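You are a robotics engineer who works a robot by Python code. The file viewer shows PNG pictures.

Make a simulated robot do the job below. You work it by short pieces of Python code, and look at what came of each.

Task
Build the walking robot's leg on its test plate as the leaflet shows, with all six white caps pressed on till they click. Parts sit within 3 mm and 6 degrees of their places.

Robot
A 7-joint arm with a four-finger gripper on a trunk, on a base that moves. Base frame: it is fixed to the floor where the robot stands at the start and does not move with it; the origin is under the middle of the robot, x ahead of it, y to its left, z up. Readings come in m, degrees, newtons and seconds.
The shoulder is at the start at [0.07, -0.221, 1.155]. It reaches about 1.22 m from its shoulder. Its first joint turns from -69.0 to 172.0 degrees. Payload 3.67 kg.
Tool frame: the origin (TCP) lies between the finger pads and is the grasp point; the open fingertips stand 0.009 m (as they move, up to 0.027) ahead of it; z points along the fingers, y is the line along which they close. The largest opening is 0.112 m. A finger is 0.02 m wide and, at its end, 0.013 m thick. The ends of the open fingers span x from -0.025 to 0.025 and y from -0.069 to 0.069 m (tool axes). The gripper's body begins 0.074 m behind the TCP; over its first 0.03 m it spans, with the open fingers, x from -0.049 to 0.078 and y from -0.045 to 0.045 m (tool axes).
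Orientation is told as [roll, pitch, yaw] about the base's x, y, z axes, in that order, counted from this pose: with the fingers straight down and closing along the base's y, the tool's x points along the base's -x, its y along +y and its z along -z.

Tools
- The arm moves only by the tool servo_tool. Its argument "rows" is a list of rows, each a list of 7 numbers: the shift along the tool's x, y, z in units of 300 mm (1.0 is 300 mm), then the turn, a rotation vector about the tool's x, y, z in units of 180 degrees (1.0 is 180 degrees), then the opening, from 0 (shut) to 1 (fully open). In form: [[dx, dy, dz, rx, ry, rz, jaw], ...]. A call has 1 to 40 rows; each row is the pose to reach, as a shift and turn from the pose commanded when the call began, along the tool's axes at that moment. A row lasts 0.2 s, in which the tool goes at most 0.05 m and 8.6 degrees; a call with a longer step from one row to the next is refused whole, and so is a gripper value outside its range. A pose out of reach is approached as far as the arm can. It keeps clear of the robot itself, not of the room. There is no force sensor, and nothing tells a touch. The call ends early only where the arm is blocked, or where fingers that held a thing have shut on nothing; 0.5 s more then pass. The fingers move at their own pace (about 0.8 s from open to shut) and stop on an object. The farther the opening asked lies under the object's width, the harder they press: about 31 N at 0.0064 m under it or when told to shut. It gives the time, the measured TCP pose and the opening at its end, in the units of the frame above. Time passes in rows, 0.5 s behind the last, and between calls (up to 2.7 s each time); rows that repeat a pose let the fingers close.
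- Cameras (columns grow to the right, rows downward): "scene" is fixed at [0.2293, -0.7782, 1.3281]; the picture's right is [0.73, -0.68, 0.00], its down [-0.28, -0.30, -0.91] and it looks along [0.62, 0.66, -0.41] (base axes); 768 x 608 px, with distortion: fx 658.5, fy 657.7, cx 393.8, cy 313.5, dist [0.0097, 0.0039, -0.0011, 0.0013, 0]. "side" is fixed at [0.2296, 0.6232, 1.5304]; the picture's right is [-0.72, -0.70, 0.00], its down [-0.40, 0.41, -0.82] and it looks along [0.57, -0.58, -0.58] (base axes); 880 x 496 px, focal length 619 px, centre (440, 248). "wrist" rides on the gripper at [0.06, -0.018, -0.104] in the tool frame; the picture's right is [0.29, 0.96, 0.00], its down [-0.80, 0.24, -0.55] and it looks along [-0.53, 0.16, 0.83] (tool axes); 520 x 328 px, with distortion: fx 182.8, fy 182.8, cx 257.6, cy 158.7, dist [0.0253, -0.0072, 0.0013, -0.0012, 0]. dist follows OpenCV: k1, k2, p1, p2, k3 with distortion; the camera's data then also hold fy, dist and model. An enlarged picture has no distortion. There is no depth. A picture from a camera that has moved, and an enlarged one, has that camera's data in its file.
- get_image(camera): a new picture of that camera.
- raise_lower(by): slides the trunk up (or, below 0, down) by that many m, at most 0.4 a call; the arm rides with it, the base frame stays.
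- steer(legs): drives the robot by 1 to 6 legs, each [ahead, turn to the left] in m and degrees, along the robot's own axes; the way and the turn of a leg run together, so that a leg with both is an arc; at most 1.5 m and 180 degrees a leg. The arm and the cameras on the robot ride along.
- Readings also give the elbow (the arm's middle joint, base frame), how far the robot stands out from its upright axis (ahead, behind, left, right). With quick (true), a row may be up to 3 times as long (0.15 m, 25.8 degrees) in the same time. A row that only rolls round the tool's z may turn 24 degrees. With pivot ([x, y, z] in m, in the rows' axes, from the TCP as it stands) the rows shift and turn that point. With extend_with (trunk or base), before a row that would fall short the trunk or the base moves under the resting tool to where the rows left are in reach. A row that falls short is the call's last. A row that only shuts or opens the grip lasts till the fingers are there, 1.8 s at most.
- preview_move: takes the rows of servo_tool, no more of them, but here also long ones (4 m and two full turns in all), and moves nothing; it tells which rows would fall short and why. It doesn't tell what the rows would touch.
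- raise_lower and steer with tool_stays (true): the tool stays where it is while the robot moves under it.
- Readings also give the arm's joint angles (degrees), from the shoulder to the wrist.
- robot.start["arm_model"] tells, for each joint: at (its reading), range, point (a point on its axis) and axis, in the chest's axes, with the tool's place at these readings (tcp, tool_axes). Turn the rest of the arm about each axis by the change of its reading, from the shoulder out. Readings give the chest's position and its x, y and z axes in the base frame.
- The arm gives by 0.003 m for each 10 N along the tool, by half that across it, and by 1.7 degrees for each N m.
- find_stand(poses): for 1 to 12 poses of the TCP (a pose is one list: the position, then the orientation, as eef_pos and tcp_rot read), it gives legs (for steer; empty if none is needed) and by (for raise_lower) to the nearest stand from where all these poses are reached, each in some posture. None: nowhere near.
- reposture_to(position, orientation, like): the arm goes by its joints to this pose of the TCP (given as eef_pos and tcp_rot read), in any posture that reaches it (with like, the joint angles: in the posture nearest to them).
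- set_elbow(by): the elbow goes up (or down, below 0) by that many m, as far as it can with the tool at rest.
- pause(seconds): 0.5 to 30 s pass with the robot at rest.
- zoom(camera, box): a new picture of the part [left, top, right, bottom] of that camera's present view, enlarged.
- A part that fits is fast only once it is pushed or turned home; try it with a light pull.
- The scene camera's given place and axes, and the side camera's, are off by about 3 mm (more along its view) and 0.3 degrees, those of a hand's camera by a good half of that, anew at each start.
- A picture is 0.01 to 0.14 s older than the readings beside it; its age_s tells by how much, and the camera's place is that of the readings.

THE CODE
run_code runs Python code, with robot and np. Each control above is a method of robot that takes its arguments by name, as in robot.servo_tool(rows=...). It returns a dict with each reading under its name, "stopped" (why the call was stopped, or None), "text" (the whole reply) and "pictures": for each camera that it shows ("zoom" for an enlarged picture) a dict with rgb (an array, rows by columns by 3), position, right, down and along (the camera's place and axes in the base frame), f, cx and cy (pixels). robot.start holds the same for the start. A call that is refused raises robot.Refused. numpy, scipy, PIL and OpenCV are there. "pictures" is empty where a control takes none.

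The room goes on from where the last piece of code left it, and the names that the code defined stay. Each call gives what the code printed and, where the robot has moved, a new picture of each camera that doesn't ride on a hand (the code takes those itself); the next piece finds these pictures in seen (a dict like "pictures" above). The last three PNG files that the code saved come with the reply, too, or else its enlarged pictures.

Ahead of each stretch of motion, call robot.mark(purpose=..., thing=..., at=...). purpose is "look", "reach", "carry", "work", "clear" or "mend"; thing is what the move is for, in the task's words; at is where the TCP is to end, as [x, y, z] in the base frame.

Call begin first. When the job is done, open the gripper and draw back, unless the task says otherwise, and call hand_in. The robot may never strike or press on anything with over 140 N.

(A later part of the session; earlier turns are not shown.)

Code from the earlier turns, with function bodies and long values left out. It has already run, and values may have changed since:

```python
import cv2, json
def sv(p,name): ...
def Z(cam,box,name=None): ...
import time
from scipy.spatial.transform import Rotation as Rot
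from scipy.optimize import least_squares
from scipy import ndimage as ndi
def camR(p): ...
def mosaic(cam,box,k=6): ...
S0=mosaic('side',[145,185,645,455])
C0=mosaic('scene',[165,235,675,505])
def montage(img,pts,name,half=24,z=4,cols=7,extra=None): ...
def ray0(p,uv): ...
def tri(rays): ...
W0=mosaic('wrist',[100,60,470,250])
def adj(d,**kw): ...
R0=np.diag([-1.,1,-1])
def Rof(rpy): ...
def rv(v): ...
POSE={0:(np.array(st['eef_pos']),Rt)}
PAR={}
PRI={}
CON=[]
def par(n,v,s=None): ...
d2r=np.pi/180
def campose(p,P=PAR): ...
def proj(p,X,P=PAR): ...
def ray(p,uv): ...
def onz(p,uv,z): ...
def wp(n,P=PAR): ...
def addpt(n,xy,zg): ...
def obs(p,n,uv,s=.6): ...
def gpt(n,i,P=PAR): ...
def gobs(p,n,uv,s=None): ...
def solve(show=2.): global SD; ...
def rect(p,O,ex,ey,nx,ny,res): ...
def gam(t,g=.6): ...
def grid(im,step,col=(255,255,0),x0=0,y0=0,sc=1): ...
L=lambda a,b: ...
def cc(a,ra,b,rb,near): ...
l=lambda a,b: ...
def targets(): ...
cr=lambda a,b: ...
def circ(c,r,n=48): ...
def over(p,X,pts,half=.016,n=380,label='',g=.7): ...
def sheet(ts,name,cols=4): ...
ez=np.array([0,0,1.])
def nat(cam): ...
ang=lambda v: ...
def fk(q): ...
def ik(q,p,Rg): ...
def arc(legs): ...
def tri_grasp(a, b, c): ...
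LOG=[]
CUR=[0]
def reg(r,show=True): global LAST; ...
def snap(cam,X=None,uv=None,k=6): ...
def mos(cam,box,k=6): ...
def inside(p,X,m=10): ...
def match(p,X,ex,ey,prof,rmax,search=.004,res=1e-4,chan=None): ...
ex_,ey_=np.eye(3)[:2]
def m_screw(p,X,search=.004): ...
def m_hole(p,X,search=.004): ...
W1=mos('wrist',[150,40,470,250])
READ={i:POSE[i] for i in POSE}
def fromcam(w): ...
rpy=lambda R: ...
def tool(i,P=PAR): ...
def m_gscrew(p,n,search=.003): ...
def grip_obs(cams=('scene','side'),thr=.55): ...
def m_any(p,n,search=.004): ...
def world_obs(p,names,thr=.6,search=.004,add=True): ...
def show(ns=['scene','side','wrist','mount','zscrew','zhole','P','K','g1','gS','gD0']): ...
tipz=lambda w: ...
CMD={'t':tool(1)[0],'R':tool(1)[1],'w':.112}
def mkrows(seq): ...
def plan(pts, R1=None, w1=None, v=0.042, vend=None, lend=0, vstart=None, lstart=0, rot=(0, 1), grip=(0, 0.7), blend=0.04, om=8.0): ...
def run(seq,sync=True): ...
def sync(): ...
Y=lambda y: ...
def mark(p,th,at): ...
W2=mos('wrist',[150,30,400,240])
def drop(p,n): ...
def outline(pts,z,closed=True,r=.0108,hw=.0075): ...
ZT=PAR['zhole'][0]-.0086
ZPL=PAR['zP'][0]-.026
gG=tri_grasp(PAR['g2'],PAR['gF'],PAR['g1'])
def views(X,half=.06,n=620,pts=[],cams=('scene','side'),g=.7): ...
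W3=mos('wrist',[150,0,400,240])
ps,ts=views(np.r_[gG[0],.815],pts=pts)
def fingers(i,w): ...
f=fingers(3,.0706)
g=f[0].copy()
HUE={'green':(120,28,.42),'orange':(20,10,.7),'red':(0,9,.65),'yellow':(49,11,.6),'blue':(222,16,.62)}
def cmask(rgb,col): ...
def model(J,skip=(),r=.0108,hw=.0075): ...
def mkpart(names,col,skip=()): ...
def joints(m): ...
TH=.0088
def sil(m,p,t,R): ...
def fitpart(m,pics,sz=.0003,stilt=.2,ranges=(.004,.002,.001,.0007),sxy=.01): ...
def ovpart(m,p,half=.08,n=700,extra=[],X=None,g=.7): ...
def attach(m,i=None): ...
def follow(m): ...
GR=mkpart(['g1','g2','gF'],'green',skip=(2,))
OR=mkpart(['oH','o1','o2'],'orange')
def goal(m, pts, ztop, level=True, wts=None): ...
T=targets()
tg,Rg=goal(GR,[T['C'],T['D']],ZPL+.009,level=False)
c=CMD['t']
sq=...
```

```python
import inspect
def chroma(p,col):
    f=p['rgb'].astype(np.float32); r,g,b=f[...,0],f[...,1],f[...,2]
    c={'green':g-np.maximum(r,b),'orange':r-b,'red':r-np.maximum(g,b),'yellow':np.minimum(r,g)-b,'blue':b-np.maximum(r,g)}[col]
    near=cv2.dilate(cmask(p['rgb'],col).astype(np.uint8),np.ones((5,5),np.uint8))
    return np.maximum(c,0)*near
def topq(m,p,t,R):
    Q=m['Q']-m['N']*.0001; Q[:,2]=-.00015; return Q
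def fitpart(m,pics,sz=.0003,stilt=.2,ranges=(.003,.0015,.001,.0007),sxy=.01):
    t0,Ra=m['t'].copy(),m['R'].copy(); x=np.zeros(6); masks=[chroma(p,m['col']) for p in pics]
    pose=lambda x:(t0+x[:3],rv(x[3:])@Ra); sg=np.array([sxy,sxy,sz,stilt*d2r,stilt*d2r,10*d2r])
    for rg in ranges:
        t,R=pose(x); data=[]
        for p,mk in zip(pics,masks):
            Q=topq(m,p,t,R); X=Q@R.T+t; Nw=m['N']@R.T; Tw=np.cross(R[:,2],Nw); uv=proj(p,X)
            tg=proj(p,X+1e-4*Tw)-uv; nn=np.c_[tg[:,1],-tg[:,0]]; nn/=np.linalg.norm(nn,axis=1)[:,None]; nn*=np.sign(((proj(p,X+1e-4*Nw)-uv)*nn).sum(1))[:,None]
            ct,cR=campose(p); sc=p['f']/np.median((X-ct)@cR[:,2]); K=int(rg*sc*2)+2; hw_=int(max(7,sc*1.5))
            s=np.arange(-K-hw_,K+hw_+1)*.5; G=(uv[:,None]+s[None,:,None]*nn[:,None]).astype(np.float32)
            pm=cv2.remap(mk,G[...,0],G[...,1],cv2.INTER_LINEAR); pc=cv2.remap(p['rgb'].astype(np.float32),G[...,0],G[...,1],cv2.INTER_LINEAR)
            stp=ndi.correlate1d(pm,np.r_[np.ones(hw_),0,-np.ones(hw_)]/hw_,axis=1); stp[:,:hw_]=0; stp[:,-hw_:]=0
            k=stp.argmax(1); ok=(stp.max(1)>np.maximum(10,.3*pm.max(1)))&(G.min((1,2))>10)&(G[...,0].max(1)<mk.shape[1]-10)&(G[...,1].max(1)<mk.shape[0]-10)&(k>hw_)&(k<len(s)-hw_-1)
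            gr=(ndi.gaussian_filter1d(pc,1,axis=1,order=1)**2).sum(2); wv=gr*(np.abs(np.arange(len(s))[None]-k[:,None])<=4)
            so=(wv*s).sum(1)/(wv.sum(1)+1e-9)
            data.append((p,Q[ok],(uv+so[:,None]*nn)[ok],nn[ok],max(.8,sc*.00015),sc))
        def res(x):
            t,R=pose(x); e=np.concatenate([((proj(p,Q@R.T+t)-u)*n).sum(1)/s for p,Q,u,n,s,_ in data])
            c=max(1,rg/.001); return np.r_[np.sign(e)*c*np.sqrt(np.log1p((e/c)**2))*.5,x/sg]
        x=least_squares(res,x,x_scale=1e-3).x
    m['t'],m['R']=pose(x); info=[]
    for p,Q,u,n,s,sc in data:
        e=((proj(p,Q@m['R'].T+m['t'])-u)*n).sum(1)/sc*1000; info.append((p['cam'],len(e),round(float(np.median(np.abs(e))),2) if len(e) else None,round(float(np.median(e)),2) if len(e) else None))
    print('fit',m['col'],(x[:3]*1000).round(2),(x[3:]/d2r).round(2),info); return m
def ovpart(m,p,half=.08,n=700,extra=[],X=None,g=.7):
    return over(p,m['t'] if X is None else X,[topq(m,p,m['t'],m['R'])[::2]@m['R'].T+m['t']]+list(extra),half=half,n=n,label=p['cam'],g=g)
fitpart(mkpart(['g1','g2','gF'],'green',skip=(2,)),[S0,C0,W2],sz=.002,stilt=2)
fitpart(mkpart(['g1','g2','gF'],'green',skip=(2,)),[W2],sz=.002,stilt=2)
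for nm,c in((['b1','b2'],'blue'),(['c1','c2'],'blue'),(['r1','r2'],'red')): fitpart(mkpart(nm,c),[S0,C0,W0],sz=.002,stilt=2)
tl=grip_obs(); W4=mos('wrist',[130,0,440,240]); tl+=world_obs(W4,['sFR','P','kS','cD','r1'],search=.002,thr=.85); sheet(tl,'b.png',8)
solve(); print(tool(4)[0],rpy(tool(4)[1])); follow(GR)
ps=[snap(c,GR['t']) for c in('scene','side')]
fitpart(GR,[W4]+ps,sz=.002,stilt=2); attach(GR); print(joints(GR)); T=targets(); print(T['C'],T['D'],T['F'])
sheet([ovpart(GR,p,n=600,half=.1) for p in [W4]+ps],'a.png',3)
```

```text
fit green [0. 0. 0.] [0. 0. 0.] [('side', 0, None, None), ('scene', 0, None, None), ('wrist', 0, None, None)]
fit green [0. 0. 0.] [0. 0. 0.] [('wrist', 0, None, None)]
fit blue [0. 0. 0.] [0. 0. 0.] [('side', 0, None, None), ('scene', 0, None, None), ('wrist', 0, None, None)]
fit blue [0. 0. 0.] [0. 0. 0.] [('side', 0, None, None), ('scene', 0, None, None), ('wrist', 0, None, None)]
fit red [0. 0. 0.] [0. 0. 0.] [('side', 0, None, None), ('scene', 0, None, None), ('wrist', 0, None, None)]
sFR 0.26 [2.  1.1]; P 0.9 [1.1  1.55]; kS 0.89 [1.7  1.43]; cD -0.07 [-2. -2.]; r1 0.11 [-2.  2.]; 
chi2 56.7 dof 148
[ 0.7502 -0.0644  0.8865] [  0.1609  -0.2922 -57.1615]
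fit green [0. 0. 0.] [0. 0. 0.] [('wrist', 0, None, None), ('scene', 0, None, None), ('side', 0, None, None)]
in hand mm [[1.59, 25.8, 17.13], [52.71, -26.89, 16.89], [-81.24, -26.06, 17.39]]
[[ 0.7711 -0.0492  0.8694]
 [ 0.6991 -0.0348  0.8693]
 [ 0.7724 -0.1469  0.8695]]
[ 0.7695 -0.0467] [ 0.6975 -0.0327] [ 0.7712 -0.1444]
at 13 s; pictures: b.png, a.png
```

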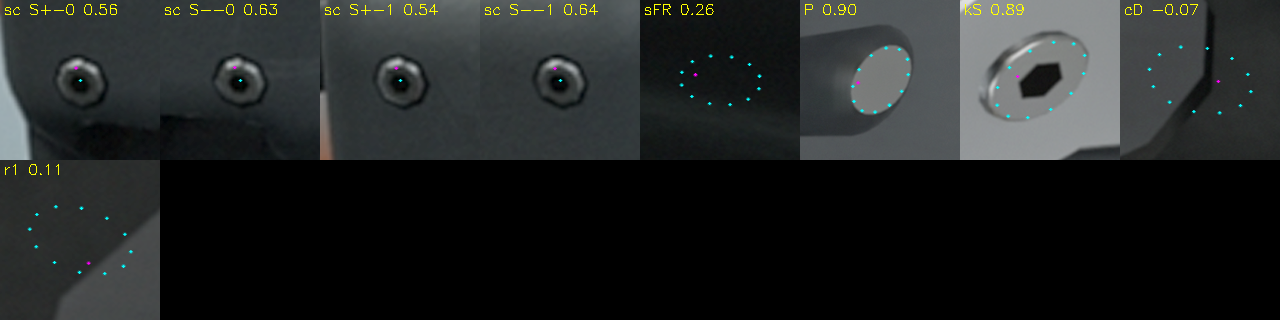

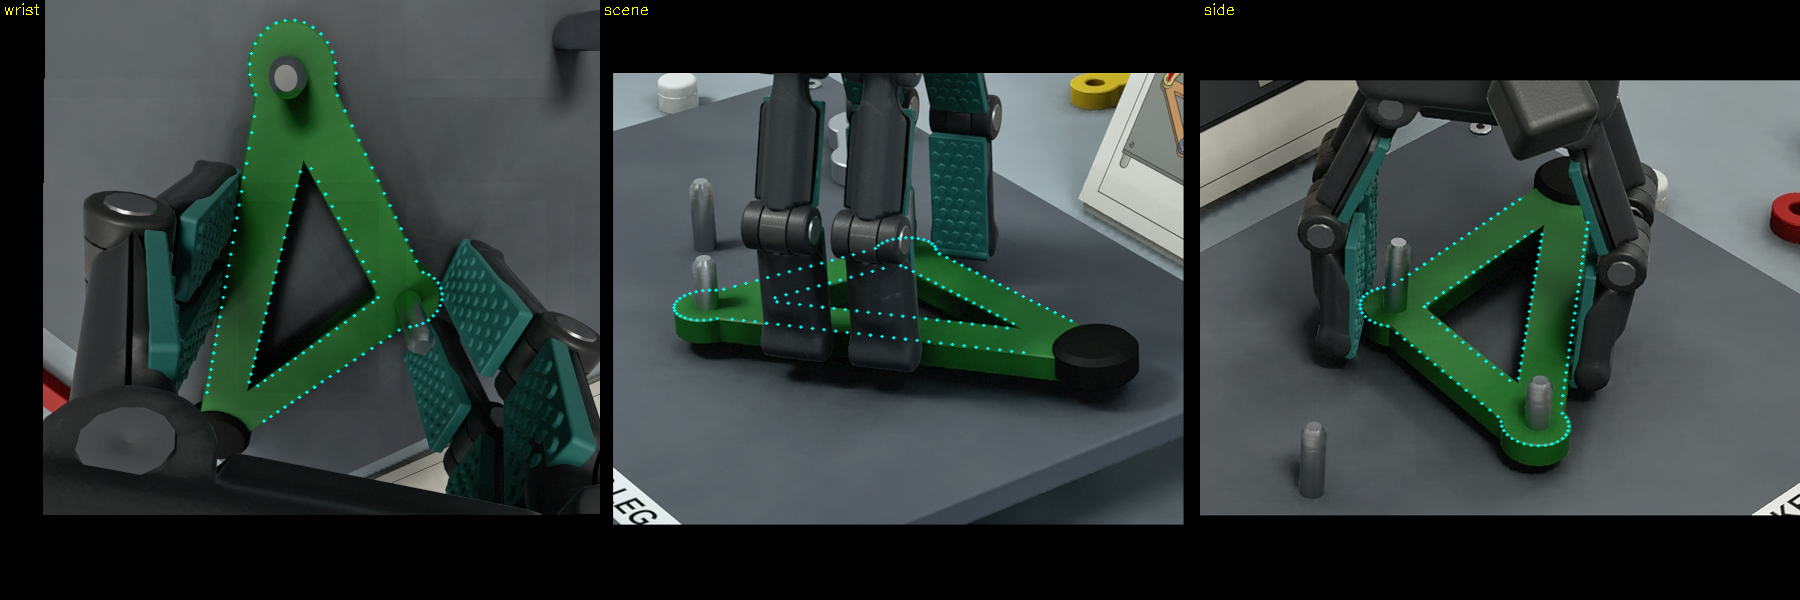

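```python
def fitpart(m,pics,sz=.0003,stilt=.2,ranges=(.003,.0015,.001,.0007),sxy=.01):
    t0,Ra=m['t'].copy(),m['R'].copy(); x=np.zeros(6); masks=[chroma(p,m['col']) for p in pics]
    pose=lambda x:(t0+x[:3],rv(x[3:])@Ra); sg=np.array([sxy,sxy,sz,stilt*d2r,stilt*d2r,10*d2r])
    for rg in ranges:
        t,R=pose(x); data=[]
        for p,mk in zip(pics,masks):
            Q=topq(m,p,t,R); X=Q@R.T+t; Nw=m['N']@R.T; Tw=np.cross(R[:,2],Nw); uv=proj(p,X)
            tg=proj(p,X+1e-4*Tw)-uv; nn=np.c_[tg[:,1],-tg[:,0]]; nn/=np.linalg.norm(nn,axis=1)[:,None]; nn*=np.sign(((proj(p,X+1e-4*Nw)-uv)*nn).sum(1))[:,None]
            ct,cR=campose(p); sc=p['f']/np.median((X-ct)@cR[:,2]); K=int(rg*sc*2)+2; hw_=int(max(7,sc*.0015))
            s=np.arange(-K-hw_,K+hw_+1)*.5; G=(uv[:,None]+s[None,:,None]*nn[:,None]).astype(np.float32)
            pm=cv2.remap(mk,G[...,0],G[...,1],cv2.INTER_LINEAR); pc=cv2.remap(p['rgb'].astype(np.float32),G[...,0],G[...,1],cv2.INTER_LINEAR)
            stp=ndi.correlate1d(pm,np.r_[np.ones(hw_),0,-np.ones(hw_)]/hw_,axis=1); stp[:,:hw_]=0; stp[:,-hw_:]=0
            k=stp.argmax(1); ok=(stp.max(1)>np.maximum(10,.3*pm.max(1)))&(G.min((1,2))>10)&(G[...,0].max(1)<mk.shape[1]-10)&(G[...,1].max(1)<mk.shape[0]-10)&(k>hw_)&(k<len(s)-hw_-1)
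            gr=(ndi.gaussian_filter1d(pc,1,axis=1,order=1)**2).sum(2); wv=gr*(np.abs(np.arange(len(s))[None]-k[:,None])<=4)
            so=(wv*s).sum(1)/(wv.sum(1)+1e-9)
            data.append((p,Q[ok],(uv+so[:,None]*nn)[ok],nn[ok],max(.8,sc*.00015),sc))
        def res(x):
            t,R=pose(x); e=np.concatenate([((proj(p,Q@R.T+t)-u)*n).sum(1)/s for p,Q,u,n,s,_ in data])
            c=max(1,rg/.001); return np.r_[np.sign(e)*c*np.sqrt(np.log1p((e/c)**2))*.5,x/sg]
        x=least_squares(res,x,x_scale=1e-3).x
    m['t'],m['R']=pose(x); info=[]
    for p,Q,u,n,s,sc in data:
        e=((proj(p,Q@m['R'].T+m['t'])-u)*n).sum(1)/sc*1000; info.append((p['cam'],len(e),round(float(np.median(np.abs(e))),2) if len(e) else None,round(float(np.median(e)),2) if len(e) else None))
    print('fit',m['col'],(x[:3]*1000).round(2),(x[3:]/d2r).round(2),info); return m
PS=np.array([.0007]*3+[.08*d2r]*3)
for k in PRI:
    if k.startswith('pose'): PRI[k]=(np.zeros(6),PS)
def readcon(P):
    e=[]
    for i in READ:
        if 'pose%d'%i in P:
            t,R=tool(i,P); e+=[(t-READ[i][0])/.0009,cv2.Rodrigues(R@READ[i][1].T)[0].ravel()/(.1*d2r)]
    return np.concatenate(e)
CON.append(readcon); solve(); show()
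fitpart(mkpart(['g1','g2','gF'],'green',skip=(2,)),[S0,C0,W2],sz=.002,stilt=2)
fitpart(mkpart(['g1','g2','gF'],'green',skip=(2,)),[W2],sz=.002,stilt=2)
for nm,c in((['b1','b2'],'blue'),(['c1','c2'],'blue'),(['r1','r2'],'red')): fitpart(mkpart(nm,c),[S0,C0,W0],sz=.002,stilt=2)
print(tool(4)[0],rpy(tool(4)[1])); follow(GR)
fitpart(GR,[W4]+ps,sz=.002,stilt=2); attach(GR); print(joints(GR)); T=targets(); print(T['C'],T['D'],T['F'])
for i,d in LOG:
    t,R,_,_=fk(np.array(d['joint angles'])); Rc=np.array(d['chest axes']).T; tt=tool(i)[0]
    print(i,'fk',((Rc@t+d['chest position']-tt)*1000).round(1),'read',((READ[i][0]-tt)*1000).round(1),'cam',((POSE[i][0]-tt)*1000).round(1))
```

```text
chi2 59.4 dof 178
scene [-0.0018  0.0034  0.0005 -0.0028  0.0079  0.0007] [0.72 0.64 0.9  0.25 0.63 0.52]
side [-0.0011 -0.0001  0.0001 -0.0015 -0.0044 -0.003 ] [0.83 0.68 0.9  0.45 0.81 0.46]
wrist [-0.0012  0.0004  0.0003  0.0016 -0.0007 -0.0018] [0.2  0.35 0.51 0.82 0.82 0.9 ]
mount [-0.      0.0001 -0.     -0.     -0.0006  0.0008] [0.24 0.24 0.26 0.79 0.79 0.82]
zscrew [0.8555] [0.66]
zhole [0.8088] [0.68]
P [0.7392 0.0259] [0.31 0.31]
K [0.8333 0.0606] [0.34 0.33]
g1 [0.8916 0.3866] [0.44 0.47]
gS [ 0.019   0.0408 -0.0877 -0.1297] [0.03 0.19 0.57 0.58]
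gD0 [ 0.0266  0.069  -0.0407] [0.2  0.16 0.56]
fit green [-0.37  0.24  0.12] [ 0.1  -0.89  0.04] [('side', 264, 0.31, -0.31), ('scene', 253, 0.28, -0.19), ('wrist', 209, 0.23, -0.21)]
fit green [-0.17  0.63  2.59] [-0.3   1.88  0.03] [('wrist', 248, 0.25, -0.11)]
fit blue [-0.15  0.35  0.02] [-1.59 -0.38 -0.01] [('side', 152, 0.11, -0.06), ('scene', 101, 0.12, -0.1), ('wrist', 108, 0.17, -0.14)]
fit blue [-0.24 -0.13 -0.09] [ 1.4  -1.62 -0.13] [('side', 121, 0.2, -0.18), ('scene', 121, 0.15, -0.13), ('wrist', 152, 0.32, -0.32)]
fit red [-0.14 -0.11 -0.19] [ 1.77 -0.38 -0.13] [('side', 195, 0.39, -0.39), ('scene', 196, 0.21, -0.21), ('wrist', 198, 0.3, -0.3)]
[ 0.7501 -0.0646  0.8866] [  0.2545  -0.2969 -57.1252]
fit green [-0.64 -0.4   0.17] [-0.72 -0.12 -0.3 ] [('wrist', 226, 0.31, -0.3), ('scene', 153, 0.16, -0.15), ('side', 231, 0.23, -0.22)]
in hand mm [[1.43, 25.09, 17.25], [52.81, -27.33, 17.34], [-81.14, -27.18, 16.28]]
[[ 0.7706 -0.0498  0.8694]
 [ 0.6986 -0.0351  0.8688]
 [ 0.7715 -0.1475  0.8706]]
[ 0.7696 -0.0468] [ 0.6975 -0.0326] [ 0.7712 -0.1445]
1 fk [ 0.5 -0.1  0.4] read [ 0.1 -0.6  1.1] cam [ 1.1 -0.2 -0.9]
2 fk [-1.3 -0.8  0. ] read [0.2 1.1 0.1] cam [-0.7 -0.5 -0. ]
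3 fk [-1.   0.1 -0.4] read [-0.8  0.7 -0.4] cam [ 0.4 -0.4  0.3]
4 fk [-0.5  0.6  1.4] read [ 0.1 -0.3  0.3] cam [0.1 0.8 0.4]
at 13 s; pictures: none, as the robot has not moved
```

```python
def topq(m,p,t,R):
    Q=m['Q']-m['N']*.00035; Q[:,2]=-.00005; return Q
for nm,c in((['b1','b2'],'blue'),(['c1','c2'],'blue'),(['r1','r2'],'red')): fitpart(mkpart(nm,c),[S0,C0,W0],sz=.002,stilt=.3)
follow(GR); fitpart(GR,[W4]+ps,sz=.002,stilt=1); attach(GR); J=joints(GR); print(J)
def m_pin(p,X,search=.0012): return match(p,X,ex_,ey_,lambda r:r<.0023,.003,search)
tl=[]
for X in(J[0]+.0259*ez,J[1]+.0169*ez):
    for p in [W4]+ps:
        uv,s,Yy=m_pin(p,X); print(p['cam'],round(s,2),((Yy-X)*1000).round(2))
        tl.append(over(p,X-.005*ez,[circ(X,.0023,12),circ(X-.003*ez,.0039,16),circ(Yy,.0023,6)],half=.012,n=300))
sheet(tl,'a.png',3)
```

```text
fit blue [-0.38  0.47  0.01] [-0.47 -0.35 -0.08] [('side', 152, 0.34, -0.34), ('scene', 89, 0.09, -0.03), ('wrist', 93, 0.19, -0.18)]
fit blue [ 0.19  0.36 -0.09] [-0.24 -0.12 -0.14] [('side', 131, 0.37, -0.37), ('scene', 96, 0.11, -0.05), ('wrist', 100, 0.23, -0.23)]
fit red [-0.3   0.24  0.14] [-0.29 -0.07 -0.07] [('side', 171, 0.25, -0.25), ('scene', 133, 0.08, -0.05), ('wrist', 138, 0.21, -0.21)]
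fit green [ 0.65  0.83 -0.45] [ 0.59 -0.29  0.44] [('wrist', 146, 0.08, -0.04), ('scene', 147, 0.22, -0.21), ('side', 158, 0.07, -0.02)]
in hand mm [[2.04, 26.01, 17.3], [53.03, -26.81, 17.6], [-80.93, -25.63, 17.32]]
[[ 0.771  -0.0488  0.8694]
 [ 0.699  -0.0346  0.8686]
 [ 0.7727 -0.1465  0.8695]]
wrist 0.17 [-1.1  0.9  0. ]
scene 0.39 [-1.1  1.   0. ]
side 0.76 [ 0.1 -1.1  0. ]
wrist 0.91 [-0.12 -0.63  0.  ]
scene 0.73 [1.1 1.1 0. ]
side 0.56 [-1.   1.1  0. ]
at 13 s; pictures: a.png
```

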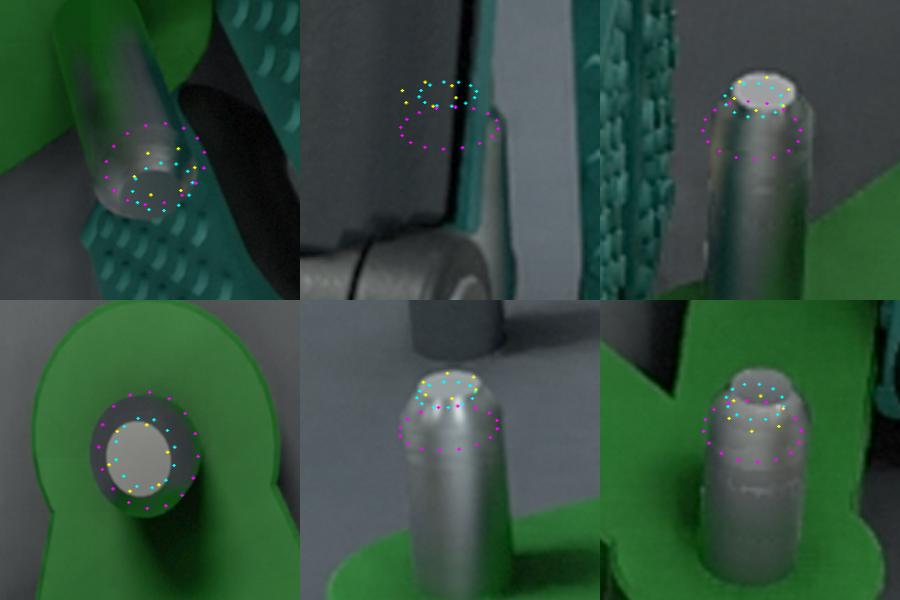

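```python
def topq(m,p,t,R):
    Q=m['Q']+m['N']*.00015; Q[:,2]=-.0003; return Q
for nm,c in((['b1','b2'],'blue'),(['c1','c2'],'blue'),(['r1','r2'],'red')): fitpart(mkpart(nm,c),[S0,C0,W0],sz=.002,stilt=.3)
fitpart(mkpart(['g1','g2','gF'],'green',skip=(2,)),[S0,C0,W2],sz=.002,stilt=2)
follow(GR); fitpart(GR,[W4]+ps,sz=.002,stilt=1); attach(GR); J=joints(GR); print(J)
tl=[]
for X in(J[0]+.0261*GR['R'][:,2],J[1]+.0171*GR['R'][:,2]):
    for p in [W4]+ps:
        tl.append(over(p,X-.005*ez,[circ(X,.0025,12),circ(X-.003*ez,.0041,16)],half=.012,n=300))
sheet(tl,'a.png',3)
```

```text
fit blue [-0.02  0.02 -0.1 ] [ 0.01 -0.02 -0.02] [('side', 152, 0.13, -0.08), ('scene', 125, 0.09, -0.07), ('wrist', 137, 0.12, -0.06)]
fit blue [ 0.02 -0.03 -0.16] [ 0.26 -0.25  0.05] [('side', 150, 0.16, -0.12), ('scene', 122, 0.07, -0.04), ('wrist', 152, 0.17, -0.17)]
fit red [-0.03 -0.03 -0.14] [ 0.32 -0.04  0.01] [('side', 198, 0.15, -0.14), ('scene', 196, 0.2, -0.2), ('wrist', 198, 0.19, -0.15)]
fit green [-0.    0.03  0.01] [ 0.01 -0.37  0.05] [('side', 272, 0.26, -0.24), ('scene', 256, 0.16, -0.14), ('wrist', 256, 0.23, -0.22)]
fit green [-0.19 -0.78  0.17] [-0.21  0.52 -0.2 ] [('wrist', 251, 0.15, -0.13), ('scene', 161, 0.11, -0.07), ('side', 245, 0.13, -0.08)]
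in hand mm [[1.37, 25.46, 17.44], [52.53, -27.18, 17.14], [-81.42, -26.46, 17.12]]
[[ 0.7709 -0.0497  0.8692]
 [ 0.6989 -0.0353  0.869 ]
 [ 0.7722 -0.1474  0.8697]]
at 13 s; pictures: a.png
```

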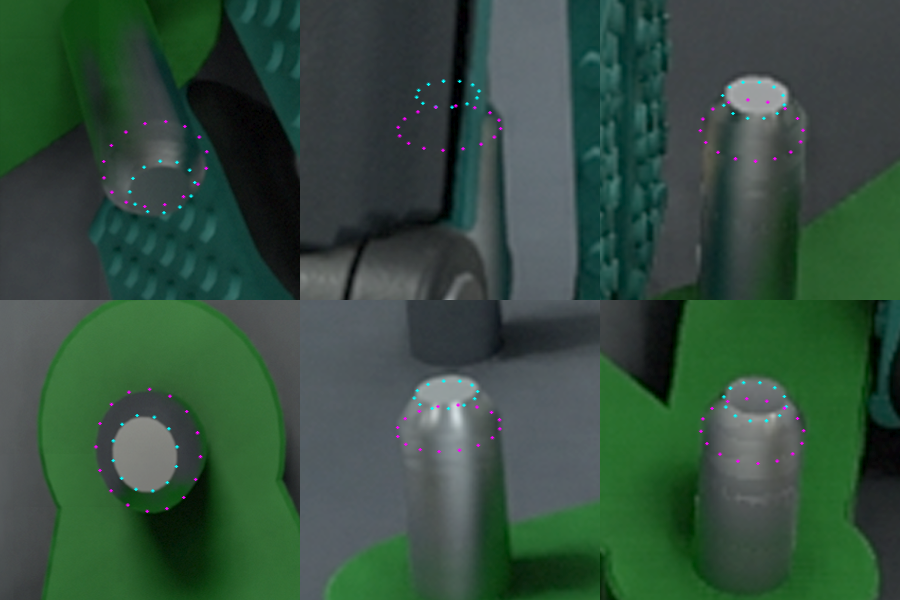

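```python
def topq(m,p,t,R):
    Q=m['Q']+m['N']*.00025; Q[:,2]=-.0003; return Q
ZPL=PAR['zP'][0]-.0261; ZT=PAR['zhole'][0]-.0086; print(ZPL,ZT)
tg,Rg=goal(GR,[T['C'],T['D']],ZPL+.009); print(tg,rpy(Rg)); sync()
r=run(plan([tg+.001*ez],Rg,v=.004))
def look(m,names=[],box=[130,0,440,240],cams=('scene','side'),sheetn='a.png',half=.09,extra=[],stilt=.7):
    global WW,ps
    tl=grip_obs(thr=.5); WW=mos('wrist',box); tl+=world_obs(WW,names,search=.003,thr=.85)
    if tl: sheet(tl,'b.png',8)
    solve(3); t,R=tool(CUR[0]); print('tool',t,rpy(R).round(2),'minus aim',((t-CMD['t'])*1000).round(2),(Rot.from_matrix(R@CMD['R'].T).as_rotvec()/d2r).round(2))
    if m is None: return
    if 'ht' in m: follow(m)
    ps=[snap(c,m['t']) for c in cams]
    fitpart(m,[WW]+ps,sz=.002,stilt=stilt)
    if 'ht' in m: attach(m)
    print(joints(m))
    sheet([ovpart(m,p,n=600,half=half,extra=extra) for p in [WW]+ps],sheetn,3)
t0=time.time(); look(GR,['P','kS']); T=targets(); print((joints(GR)[:,:2]-[T['C'],T['D'],T['F']])*1000,time.time()-t0)
```

```text
0.854302695096894 0.8002149998270264
[ 0.7489 -0.0618  0.8806] [  0.3342   0.0122 -56.96  ]
pose 5 t 13.9 [0.7495, -0.0608, 0.8819] [0.1, 0.3, -56.5] w 0.0706 q [141.4, 13.2, -39.9, 122.7, 39.9, -24.6, 25.5] chest [0.0001, -0.0004, 1.1549] stop None
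  rows 2 cam-tool [ 0.7486 -0.0603  0.8827] [  0.13   0.18 -56.51] minus aim mm [-0.3   1.56  1.06] [0.03 0.26 0.45]
P 0.91 [ 0.15 -0.11]; kS 0.89 [ 0.67 -0.  ]; 
chi2 65.3 dof 196
tool [ 0.7487 -0.06    0.8818] [  0.15   0.23 -56.54] minus aim [-0.19  1.87  0.22] [0.08 0.28 0.42]
fit green [ 0.03 -0.16 -0.02] [-0.03  0.13 -0.11] [('wrist', 249, 0.11, -0.08), ('scene', 168, 0.09, -0.05), ('side', 248, 0.1, -0.04)]
in hand mm [[1.15, 25.41, 17.52], [52.42, -27.12, 17.06], [-81.54, -26.67, 17.16]]
[[ 0.7693 -0.0449  0.8644]
 [ 0.6972 -0.0311  0.8649]
 [ 0.7714 -0.1426  0.8643]]
[[-0.3917  1.9614]
 [-0.4564  1.5748]
 [ 0.1624  1.9979]] 18.378931283950806
at 14 s; pictures: scene, side, b.png, a.png
```

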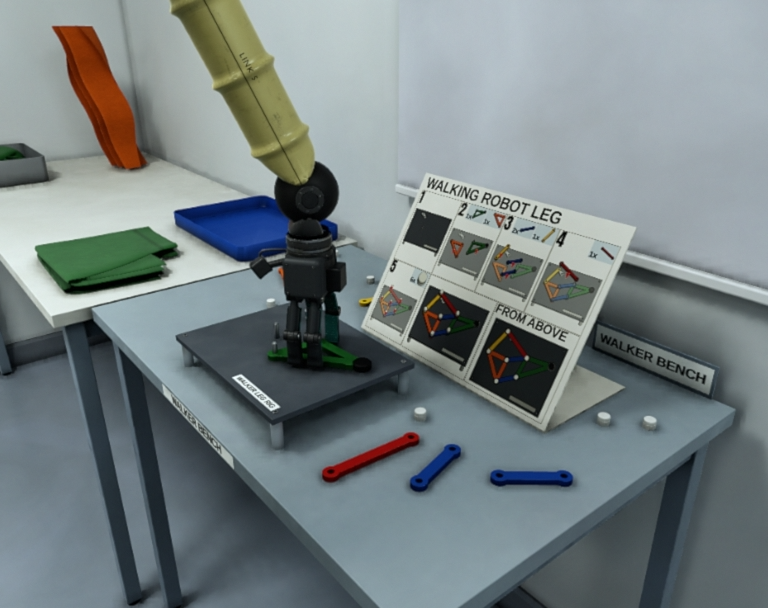

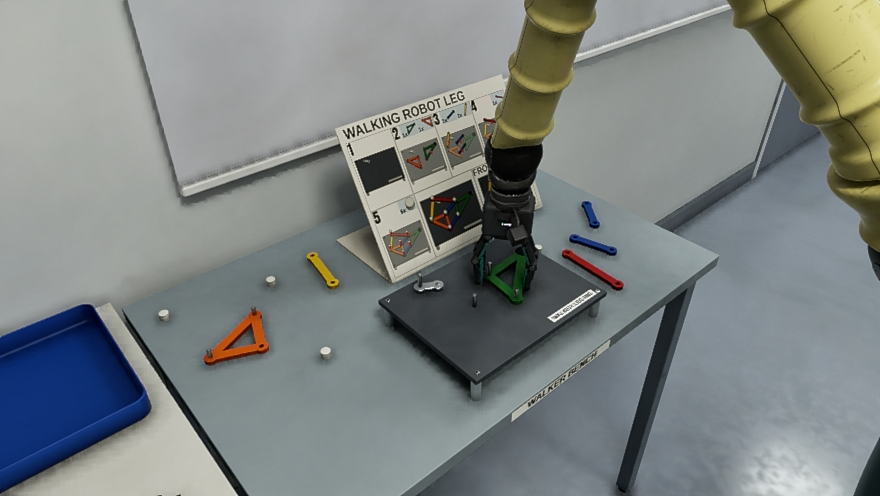

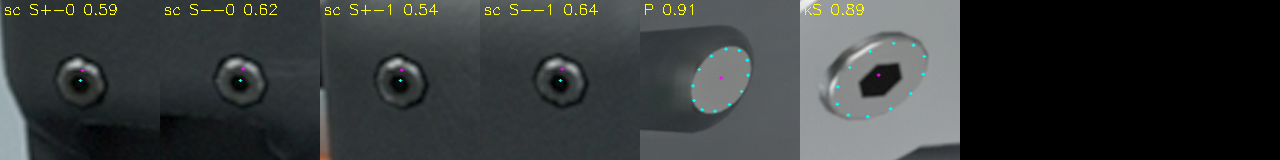

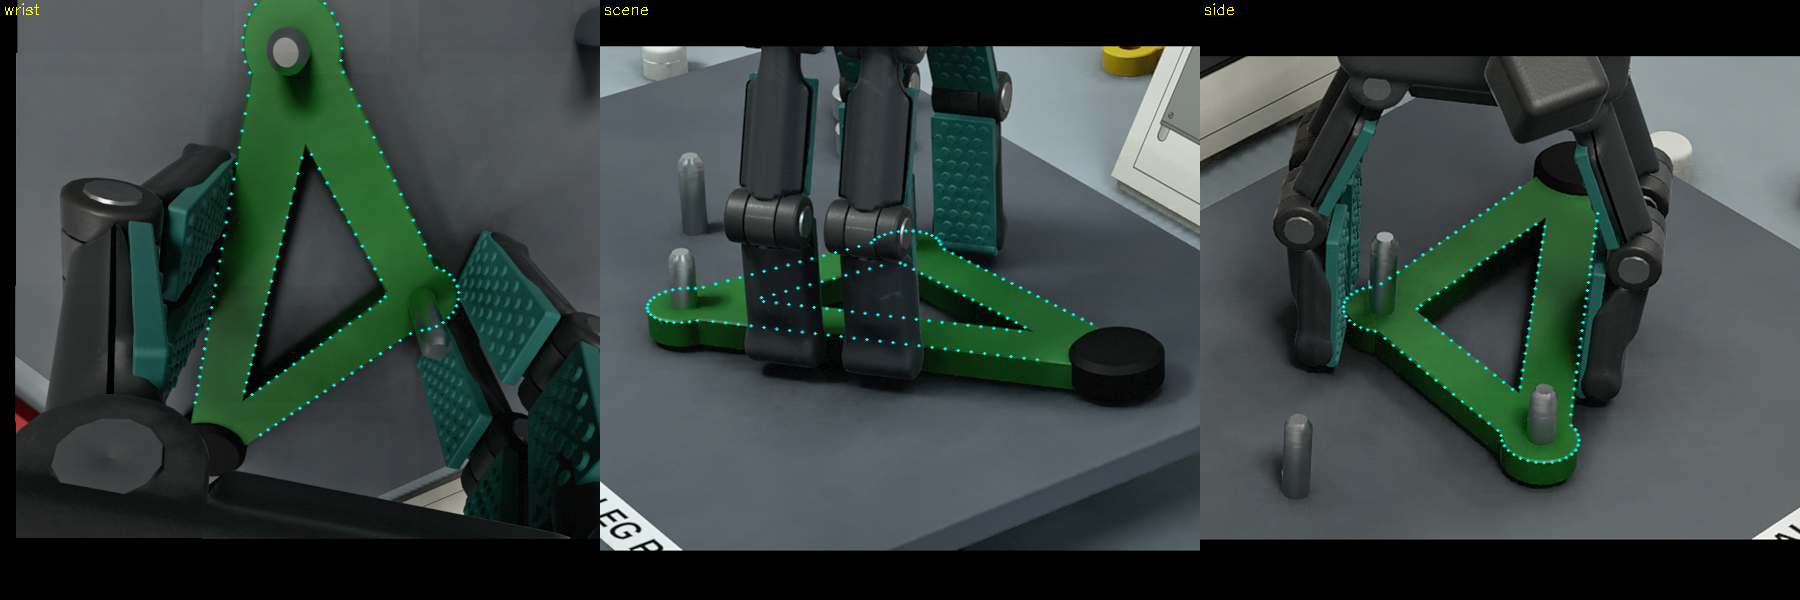

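```python
def jac(d):
    q=np.array(d['joint angles']); t,R,ps_,ax=fk(q); Rc=np.array(d['chest axes']).T
    return np.vstack([Rc@np.cross(ax,t-ps_).T*d2r*1000,Rc@ax.T]),q   # mm, deg per deg
LG=dict(LOG)
J4,q4=jac(LG[4]); J5,q5=jac(LG[5]); print(J5.round(2))
def twist(a,b): return np.r_[(b[0]-a[0])*1000,Rot.from_matrix(b[1]@a[1].T).as_rotvec()/d2r]
cm=twist(tool(4),(CMD['t'],CMD['R'])); ac=twist(tool(4),tool(5)); print('cmd',cm,'\nact',ac,'\nfrom q',J5@(q5-q4))
nul=np.linalg.svd(J5)[2][-1]; print('null',nul)
dq=np.linalg.pinv(J5)@cm; a=((q5-q4-dq)[:3]@nul[:3])/(nul[:3]@nul[:3]); print('needed',dq+a*nul,'\nminnorm',dq,'\nactual',q5-q4)
dq=np.linalg.pinv(J5)@ac; a=((q5-q4-dq)[:3]@nul[:3])/(nul[:3]@nul[:3]); print('seen',dq+a*nul)
J3,q3=jac(LG[3]); J2,q2=jac(LG[2]); e=np.array([0,-1.9,1.8,-.06,-.38,-.1]); nul=np.linalg.svd(J3)[2][-1]; dq=np.linalg.pinv(J3)@e; dq-=nul*(dq[:3]@nul[:3])/(nul[:3]@nul[:3]); print('err3',dq,'move',q3-q2)
```

```text
[[  3.34  -2.16  -1.89 -11.26   0.83   3.31  -0.  ]
 [  3.39  -3.27   9.98  -2.11   1.38  -2.    -0.  ]
 [  7.18  -4.82  -2.11  -3.26   0.    -0.01  -0.  ]
 [  0.71   0.55   0.59  -0.1    0.36  -0.52  -0.  ]
 [ -0.7    0.56   0.27   0.96  -0.21  -0.86   0.  ]
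 [  0.    -0.62   0.76  -0.26  -0.91  -0.    -1.  ]]
cmd [-1.2963  2.9116 -5.085   0.3016  0.0868  0.1507] 
act [-1.4909  4.7796 -4.8608  0.3845  0.3668  0.5711] 
from q [-2.5556  2.9348 -5.8294  0.3108  0.48    0.4439]
null [ 0.1995  0.2322  0.146   0.     -0.6953  0.2083  0.5984]
needed [-0.2187  0.4494  0.5694  0.0452  0.3926  0.5031 -0.3687] 
minnorm [-0.1698  0.5062  0.6052  0.0452  0.2223  0.5541 -0.2221] 
actual [-0.3  0.5  0.6  0.   0.   0.2 -0.3]
seen [-0.2487  0.3916  0.7023 -0.0901  0.0044  0.1505 -0.2618]
err3 [ 0.2701 -0.1266 -0.0332  0.4781  0.0068  0.4243 -0.0765] move [-2.6  0.7  1.2 -0.2  0.7  3.5 -0.5]
at 14 s; pictures: none, as the robot has not moved
```

```python
e=(joints(GR)[:2,:2]-[T['C'],T['D']]).mean(0); prev=tool(CUR[0])
d=np.r_[-e,-.0008]; r=run(plan([CMD['t']+d],v=.002))
look(GR,['P','kS']); T=targets(); print((joints(GR)[:,:2]-[T['C'],T['D'],T['F']])*1000); print('cmd',d*1000,'act',twist(prev,tool(CUR[0])))
```

```text
pose 6 t 14.7 [0.7488, -0.0618, 0.8805] [0.0, 0.3, -56.5] w 0.0706 q [141.4, 13.4, -40.0, 122.6, 39.8, -24.6, 25.4] chest [0.0004, -0.0005, 1.1548] stop None
  rows 2 cam-tool [ 0.7491 -0.0624  0.8821] [  0.05   0.17 -56.51] minus aim mm [-0.21  1.21  1.32] [-0.02  0.33  0.45]
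P 0.9 [-0.06 -0.08]; kS 0.89 [ 0.48 -0.04]; 
chi2 72.9 dof 214
tool [ 0.7493 -0.0619  0.881 ] [  0.09   0.22 -56.55] minus aim [-0.    1.72  0.22] [0.04 0.32 0.41]
fit green [0.04 0.01 0.05] [-0.03 -0.02 -0.01] [('wrist', 249, 0.12, -0.08), ('scene', 168, 0.09, -0.05), ('side', 249, 0.12, -0.04)]
in hand mm [[1.13, 25.45, 17.48], [52.41, -27.08, 17.06], [-81.55, -26.64, 17.07]]
[[ 0.7699 -0.0468  0.8636]
 [ 0.6978 -0.033   0.8641]
 [ 0.772  -0.1445  0.8636]]
[[ 0.3287  0.0614]
 [ 0.2637 -0.3018]
 [ 0.8621  0.0895]]
cmd [ 0.4241 -1.7681 -0.8   ] act [ 0.6148 -1.9152 -0.8084 -0.0406  0.0397 -0.0132]
at 15 s; pictures: scene, side, b.png, a.png
```

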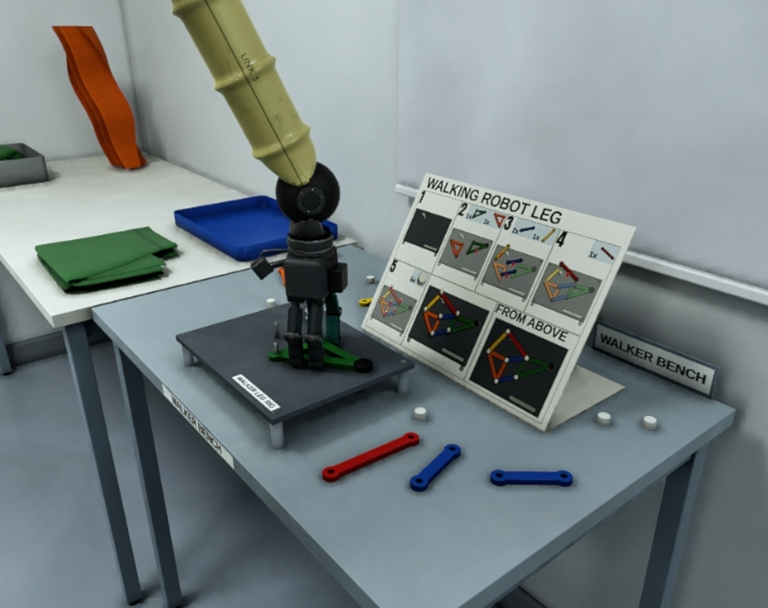

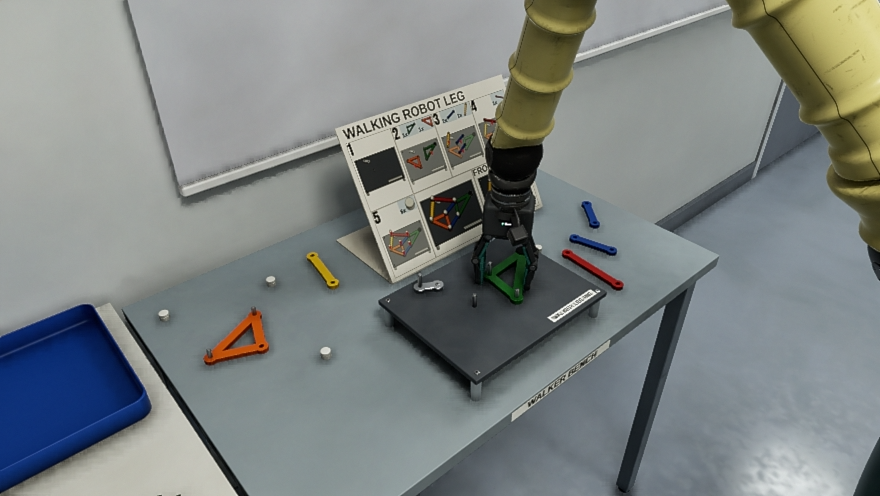

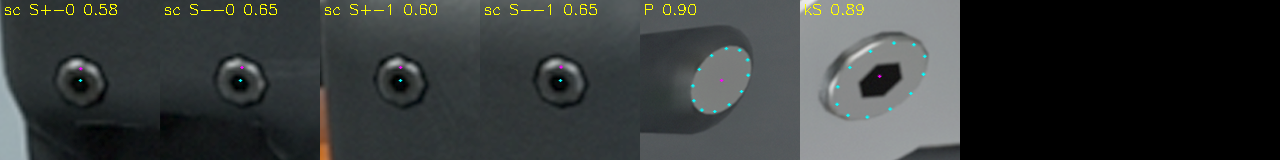

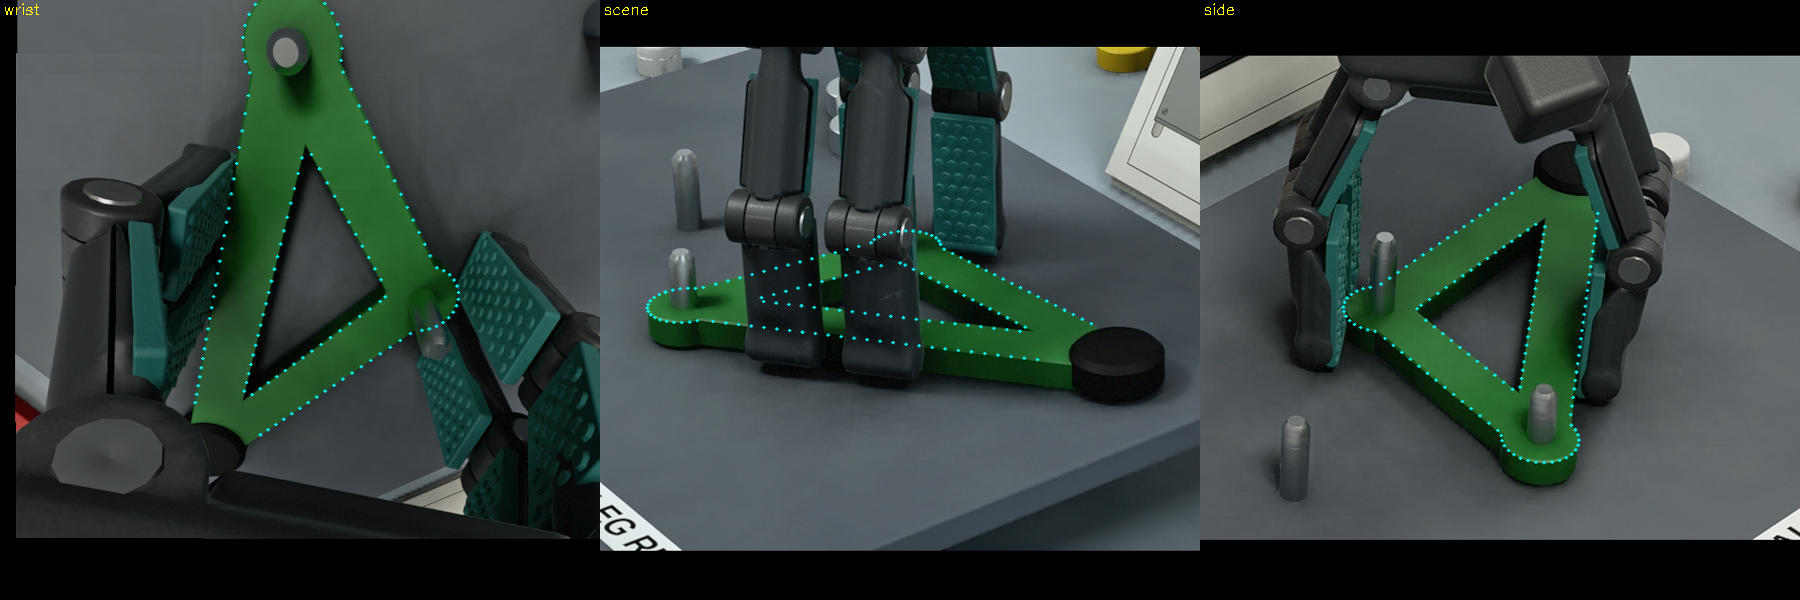

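```python
sync(); c=CMD['t'].copy(); R=CMD['R']
mark('clear','green triangle',c+.04*ez)
gO=tri_grasp(PAR['o2'],PAR['o1'],PAR['oH']); print(gO); zg=ZT+.0015+tipz(.077)
def chain(*fs):
    keep=dict(CMD); out=[]
    for f in fs:
        s=f(); out+=s; CMD.update(t=s[-1][0],R=s[-1][1],w=s[-1][2])
    CMD.update(keep); return out
hold=lambda *ws,dz=0:(lambda:[(CMD['t']+dz*ez,CMD['R'],w) for w in ws])
r=run(chain(hold(.074,.084,dz=-.0003),lambda:plan([c+.05*ez],vstart=.012,lstart=.008)))
GR.pop('ht')
mark('reach','orange triangle',[*gO[0],zg])
sq=plan([[.84,.10,.95],[*gO[0],.91],[*gO[0],zg+.002]],Y(gO[1]),.092,vend=.012,lend=.015,rot=(0,.7),blend=.06)
r=run(sq)
OR=mkpart(['oH','o1','o2'],'orange'); look(OR,['oH','o2'])
pg=[snap(c,GR['t']) for c in('scene','side')]; fitpart(GR,pg,sz=.001); T=targets(); print((joints(GR)[:,:2]-[T['C'],T['D'],T['F']])*1000,joints(GR)[:,2])
```

```text
(array([0.9829, 0.3155]), np.float64(-69.62184494805413), np.float64(0.07609190779798683))
pose 7 t 16.4 [0.7475, -0.0642, 0.9325] [0.1, 0.4, -56.5] w 0.0844 q [144.7, 9.1, -43.3, 123.1, 37.8, -30.1, 27.1] chest [0.0004, -0.0006, 1.1548] stop None
  rows 6 cam-tool [ 0.7482 -0.0626  0.9315] [  0.18   0.32 -56.49] minus aim mm [-1.13 -0.72  0.54] [ 0.13 -0.03  0.06]
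pose 8 t 20.2 [0.9829, 0.3152, 0.8272] [0.4, 0.2, -69.7] w 0.0902 q [107.7, -1.5, -37.9, 63.9, 44.9, -57.2, 75.1] chest [0.0009, -0.0006, 1.1558] stop None
  rows 16 cam-tool [0.9832 0.3163 0.829 ] [  0.34   0.29 -69.67] minus aim mm [0.36 0.78 3.6 ] [ 0.39 -0.22 -0.05]
oH 0.92 [-0.36  0.2 ]; o2 0.86 [0.06 1.15]; 
chi2 84.2 dof 238
tool [0.9836 0.3154 0.8275] [  0.34   0.26 -69.69] minus aim [ 0.78 -0.11  2.04] [ 0.36 -0.22 -0.07]
fit orange [-0.47 -0.01  0.18] [ 0.11 -0.36  0.01] [('wrist', 285, 0.15, -0.08), ('scene', 164, 0.15, -0.09), ('side', 199, 0.15, -0.1)]
[[0.9555 0.3055 0.8092]
 [1.0314 0.2714 0.8096]
 [0.9922 0.3768 0.8096]]
fit green [-0.35  0.17 -0.34] [ 0.02 -0.48 -0.06] [('scene', 263, 0.15, -0.13), ('side', 271, 0.15, -0.1)]
[[0.077  0.1465]
 [0.0736 0.1761]
 [0.0777 0.1377]] [0.8634 0.8634 0.8634]
at 20 s; pictures: scene, side, b.png, a.png
```

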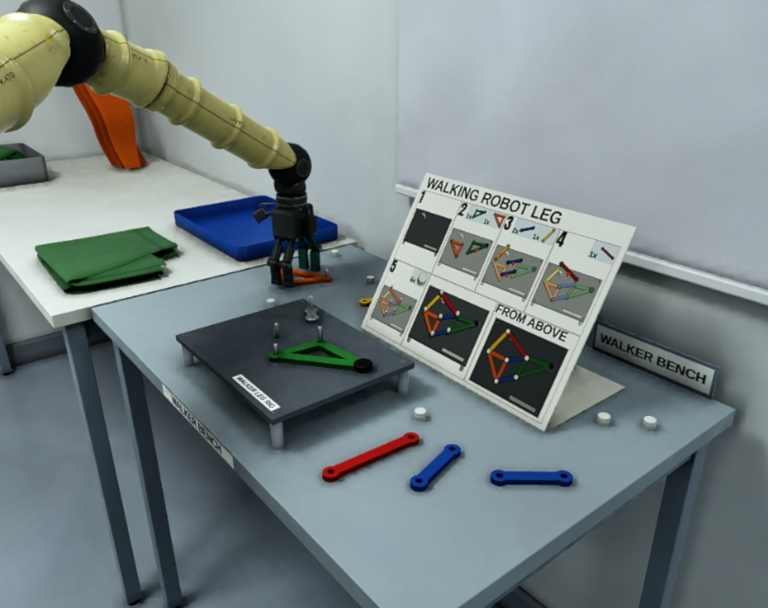

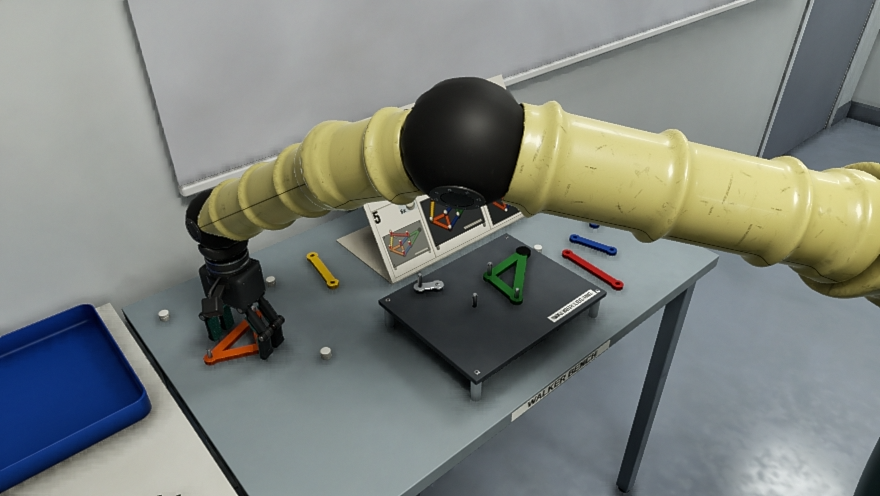

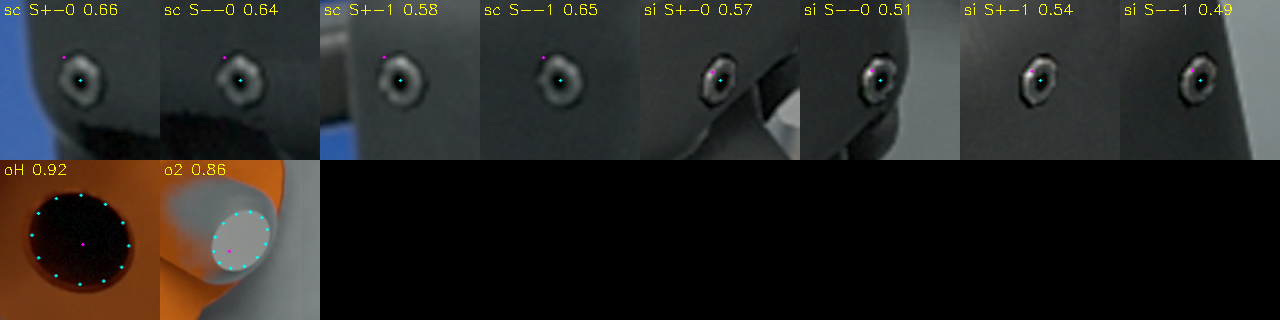

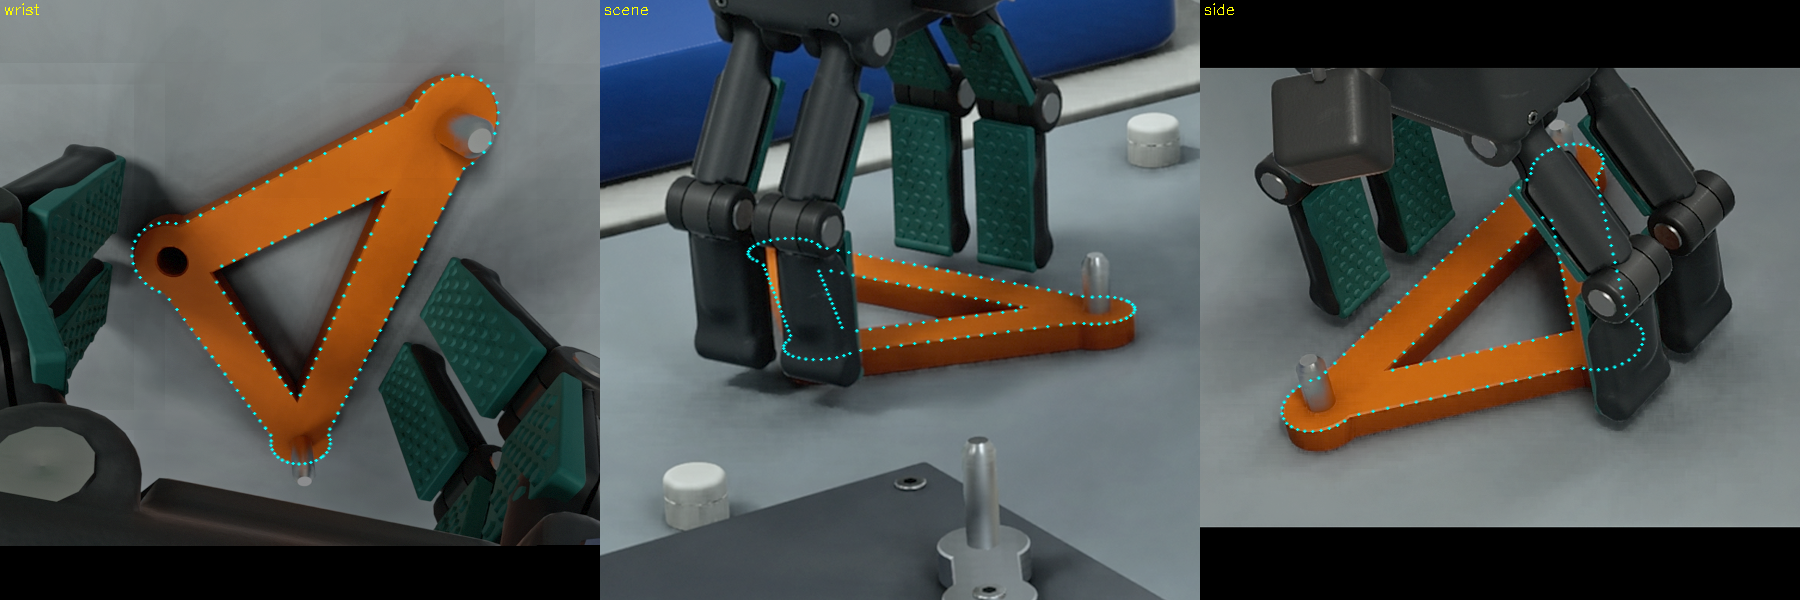

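```python
J=joints(OR)[:,:2]; gO=tri_grasp(J[2],J[1],J[0]); prev=tool(CUR[0])
d=np.r_[gO[0],zg]-prev[0]; print(d)
r=run(chain(lambda:plan([CMD['t']+d],w1=.082,v=.003),hold(.076,.070,.070)))
look(OR,[]); attach(OR); print('cmd',d*1000,'act',twist(prev,tool(CUR[0])))
```

```text
[-0.0013  0.0001 -0.004 ]
pose 9 t 21.4 [0.9825, 0.3134, 0.8246] [0.4, 0.2, -69.5] w 0.0767 q [107.6, -1.4, -37.7, 64.1, 44.9, -56.9, 74.9] chest [0.0009, -0.0006, 1.1558] stop None
  rows 5 cam-tool [0.9828 0.3139 0.8233] [  0.32   0.29 -69.62] minus aim mm [ 1.21 -1.73  1.95] [ 0.38 -0.2   0.  ]

chi2 93.1 dof 260
tool [0.9821 0.3144 0.8243] [  0.34   0.23 -69.59] minus aim [ 0.52 -1.19  2.87] [ 0.34 -0.24  0.03]
fit orange [-0.64 -0.88 -0.04] [ 0.15 -0.06  0.1 ] [('wrist', 282, 0.16, -0.06), ('scene', 159, 0.17, -0.09), ('side', 169, 0.18, -0.14)]
[[0.9549 0.3046 0.8091]
 [1.0308 0.2706 0.8095]
 [0.9915 0.3759 0.8097]]
in hand mm [[0.2, -29.02, 15.0], [-58.11, 30.26, 14.72], [54.34, 30.1, 14.98]]
cmd [-1.2503  0.0942 -4.0409] act [-1.5138 -0.9855 -3.2114 -0.0257 -0.0152  0.0984]
at 21 s; pictures: scene, side, b.png, a.png
```

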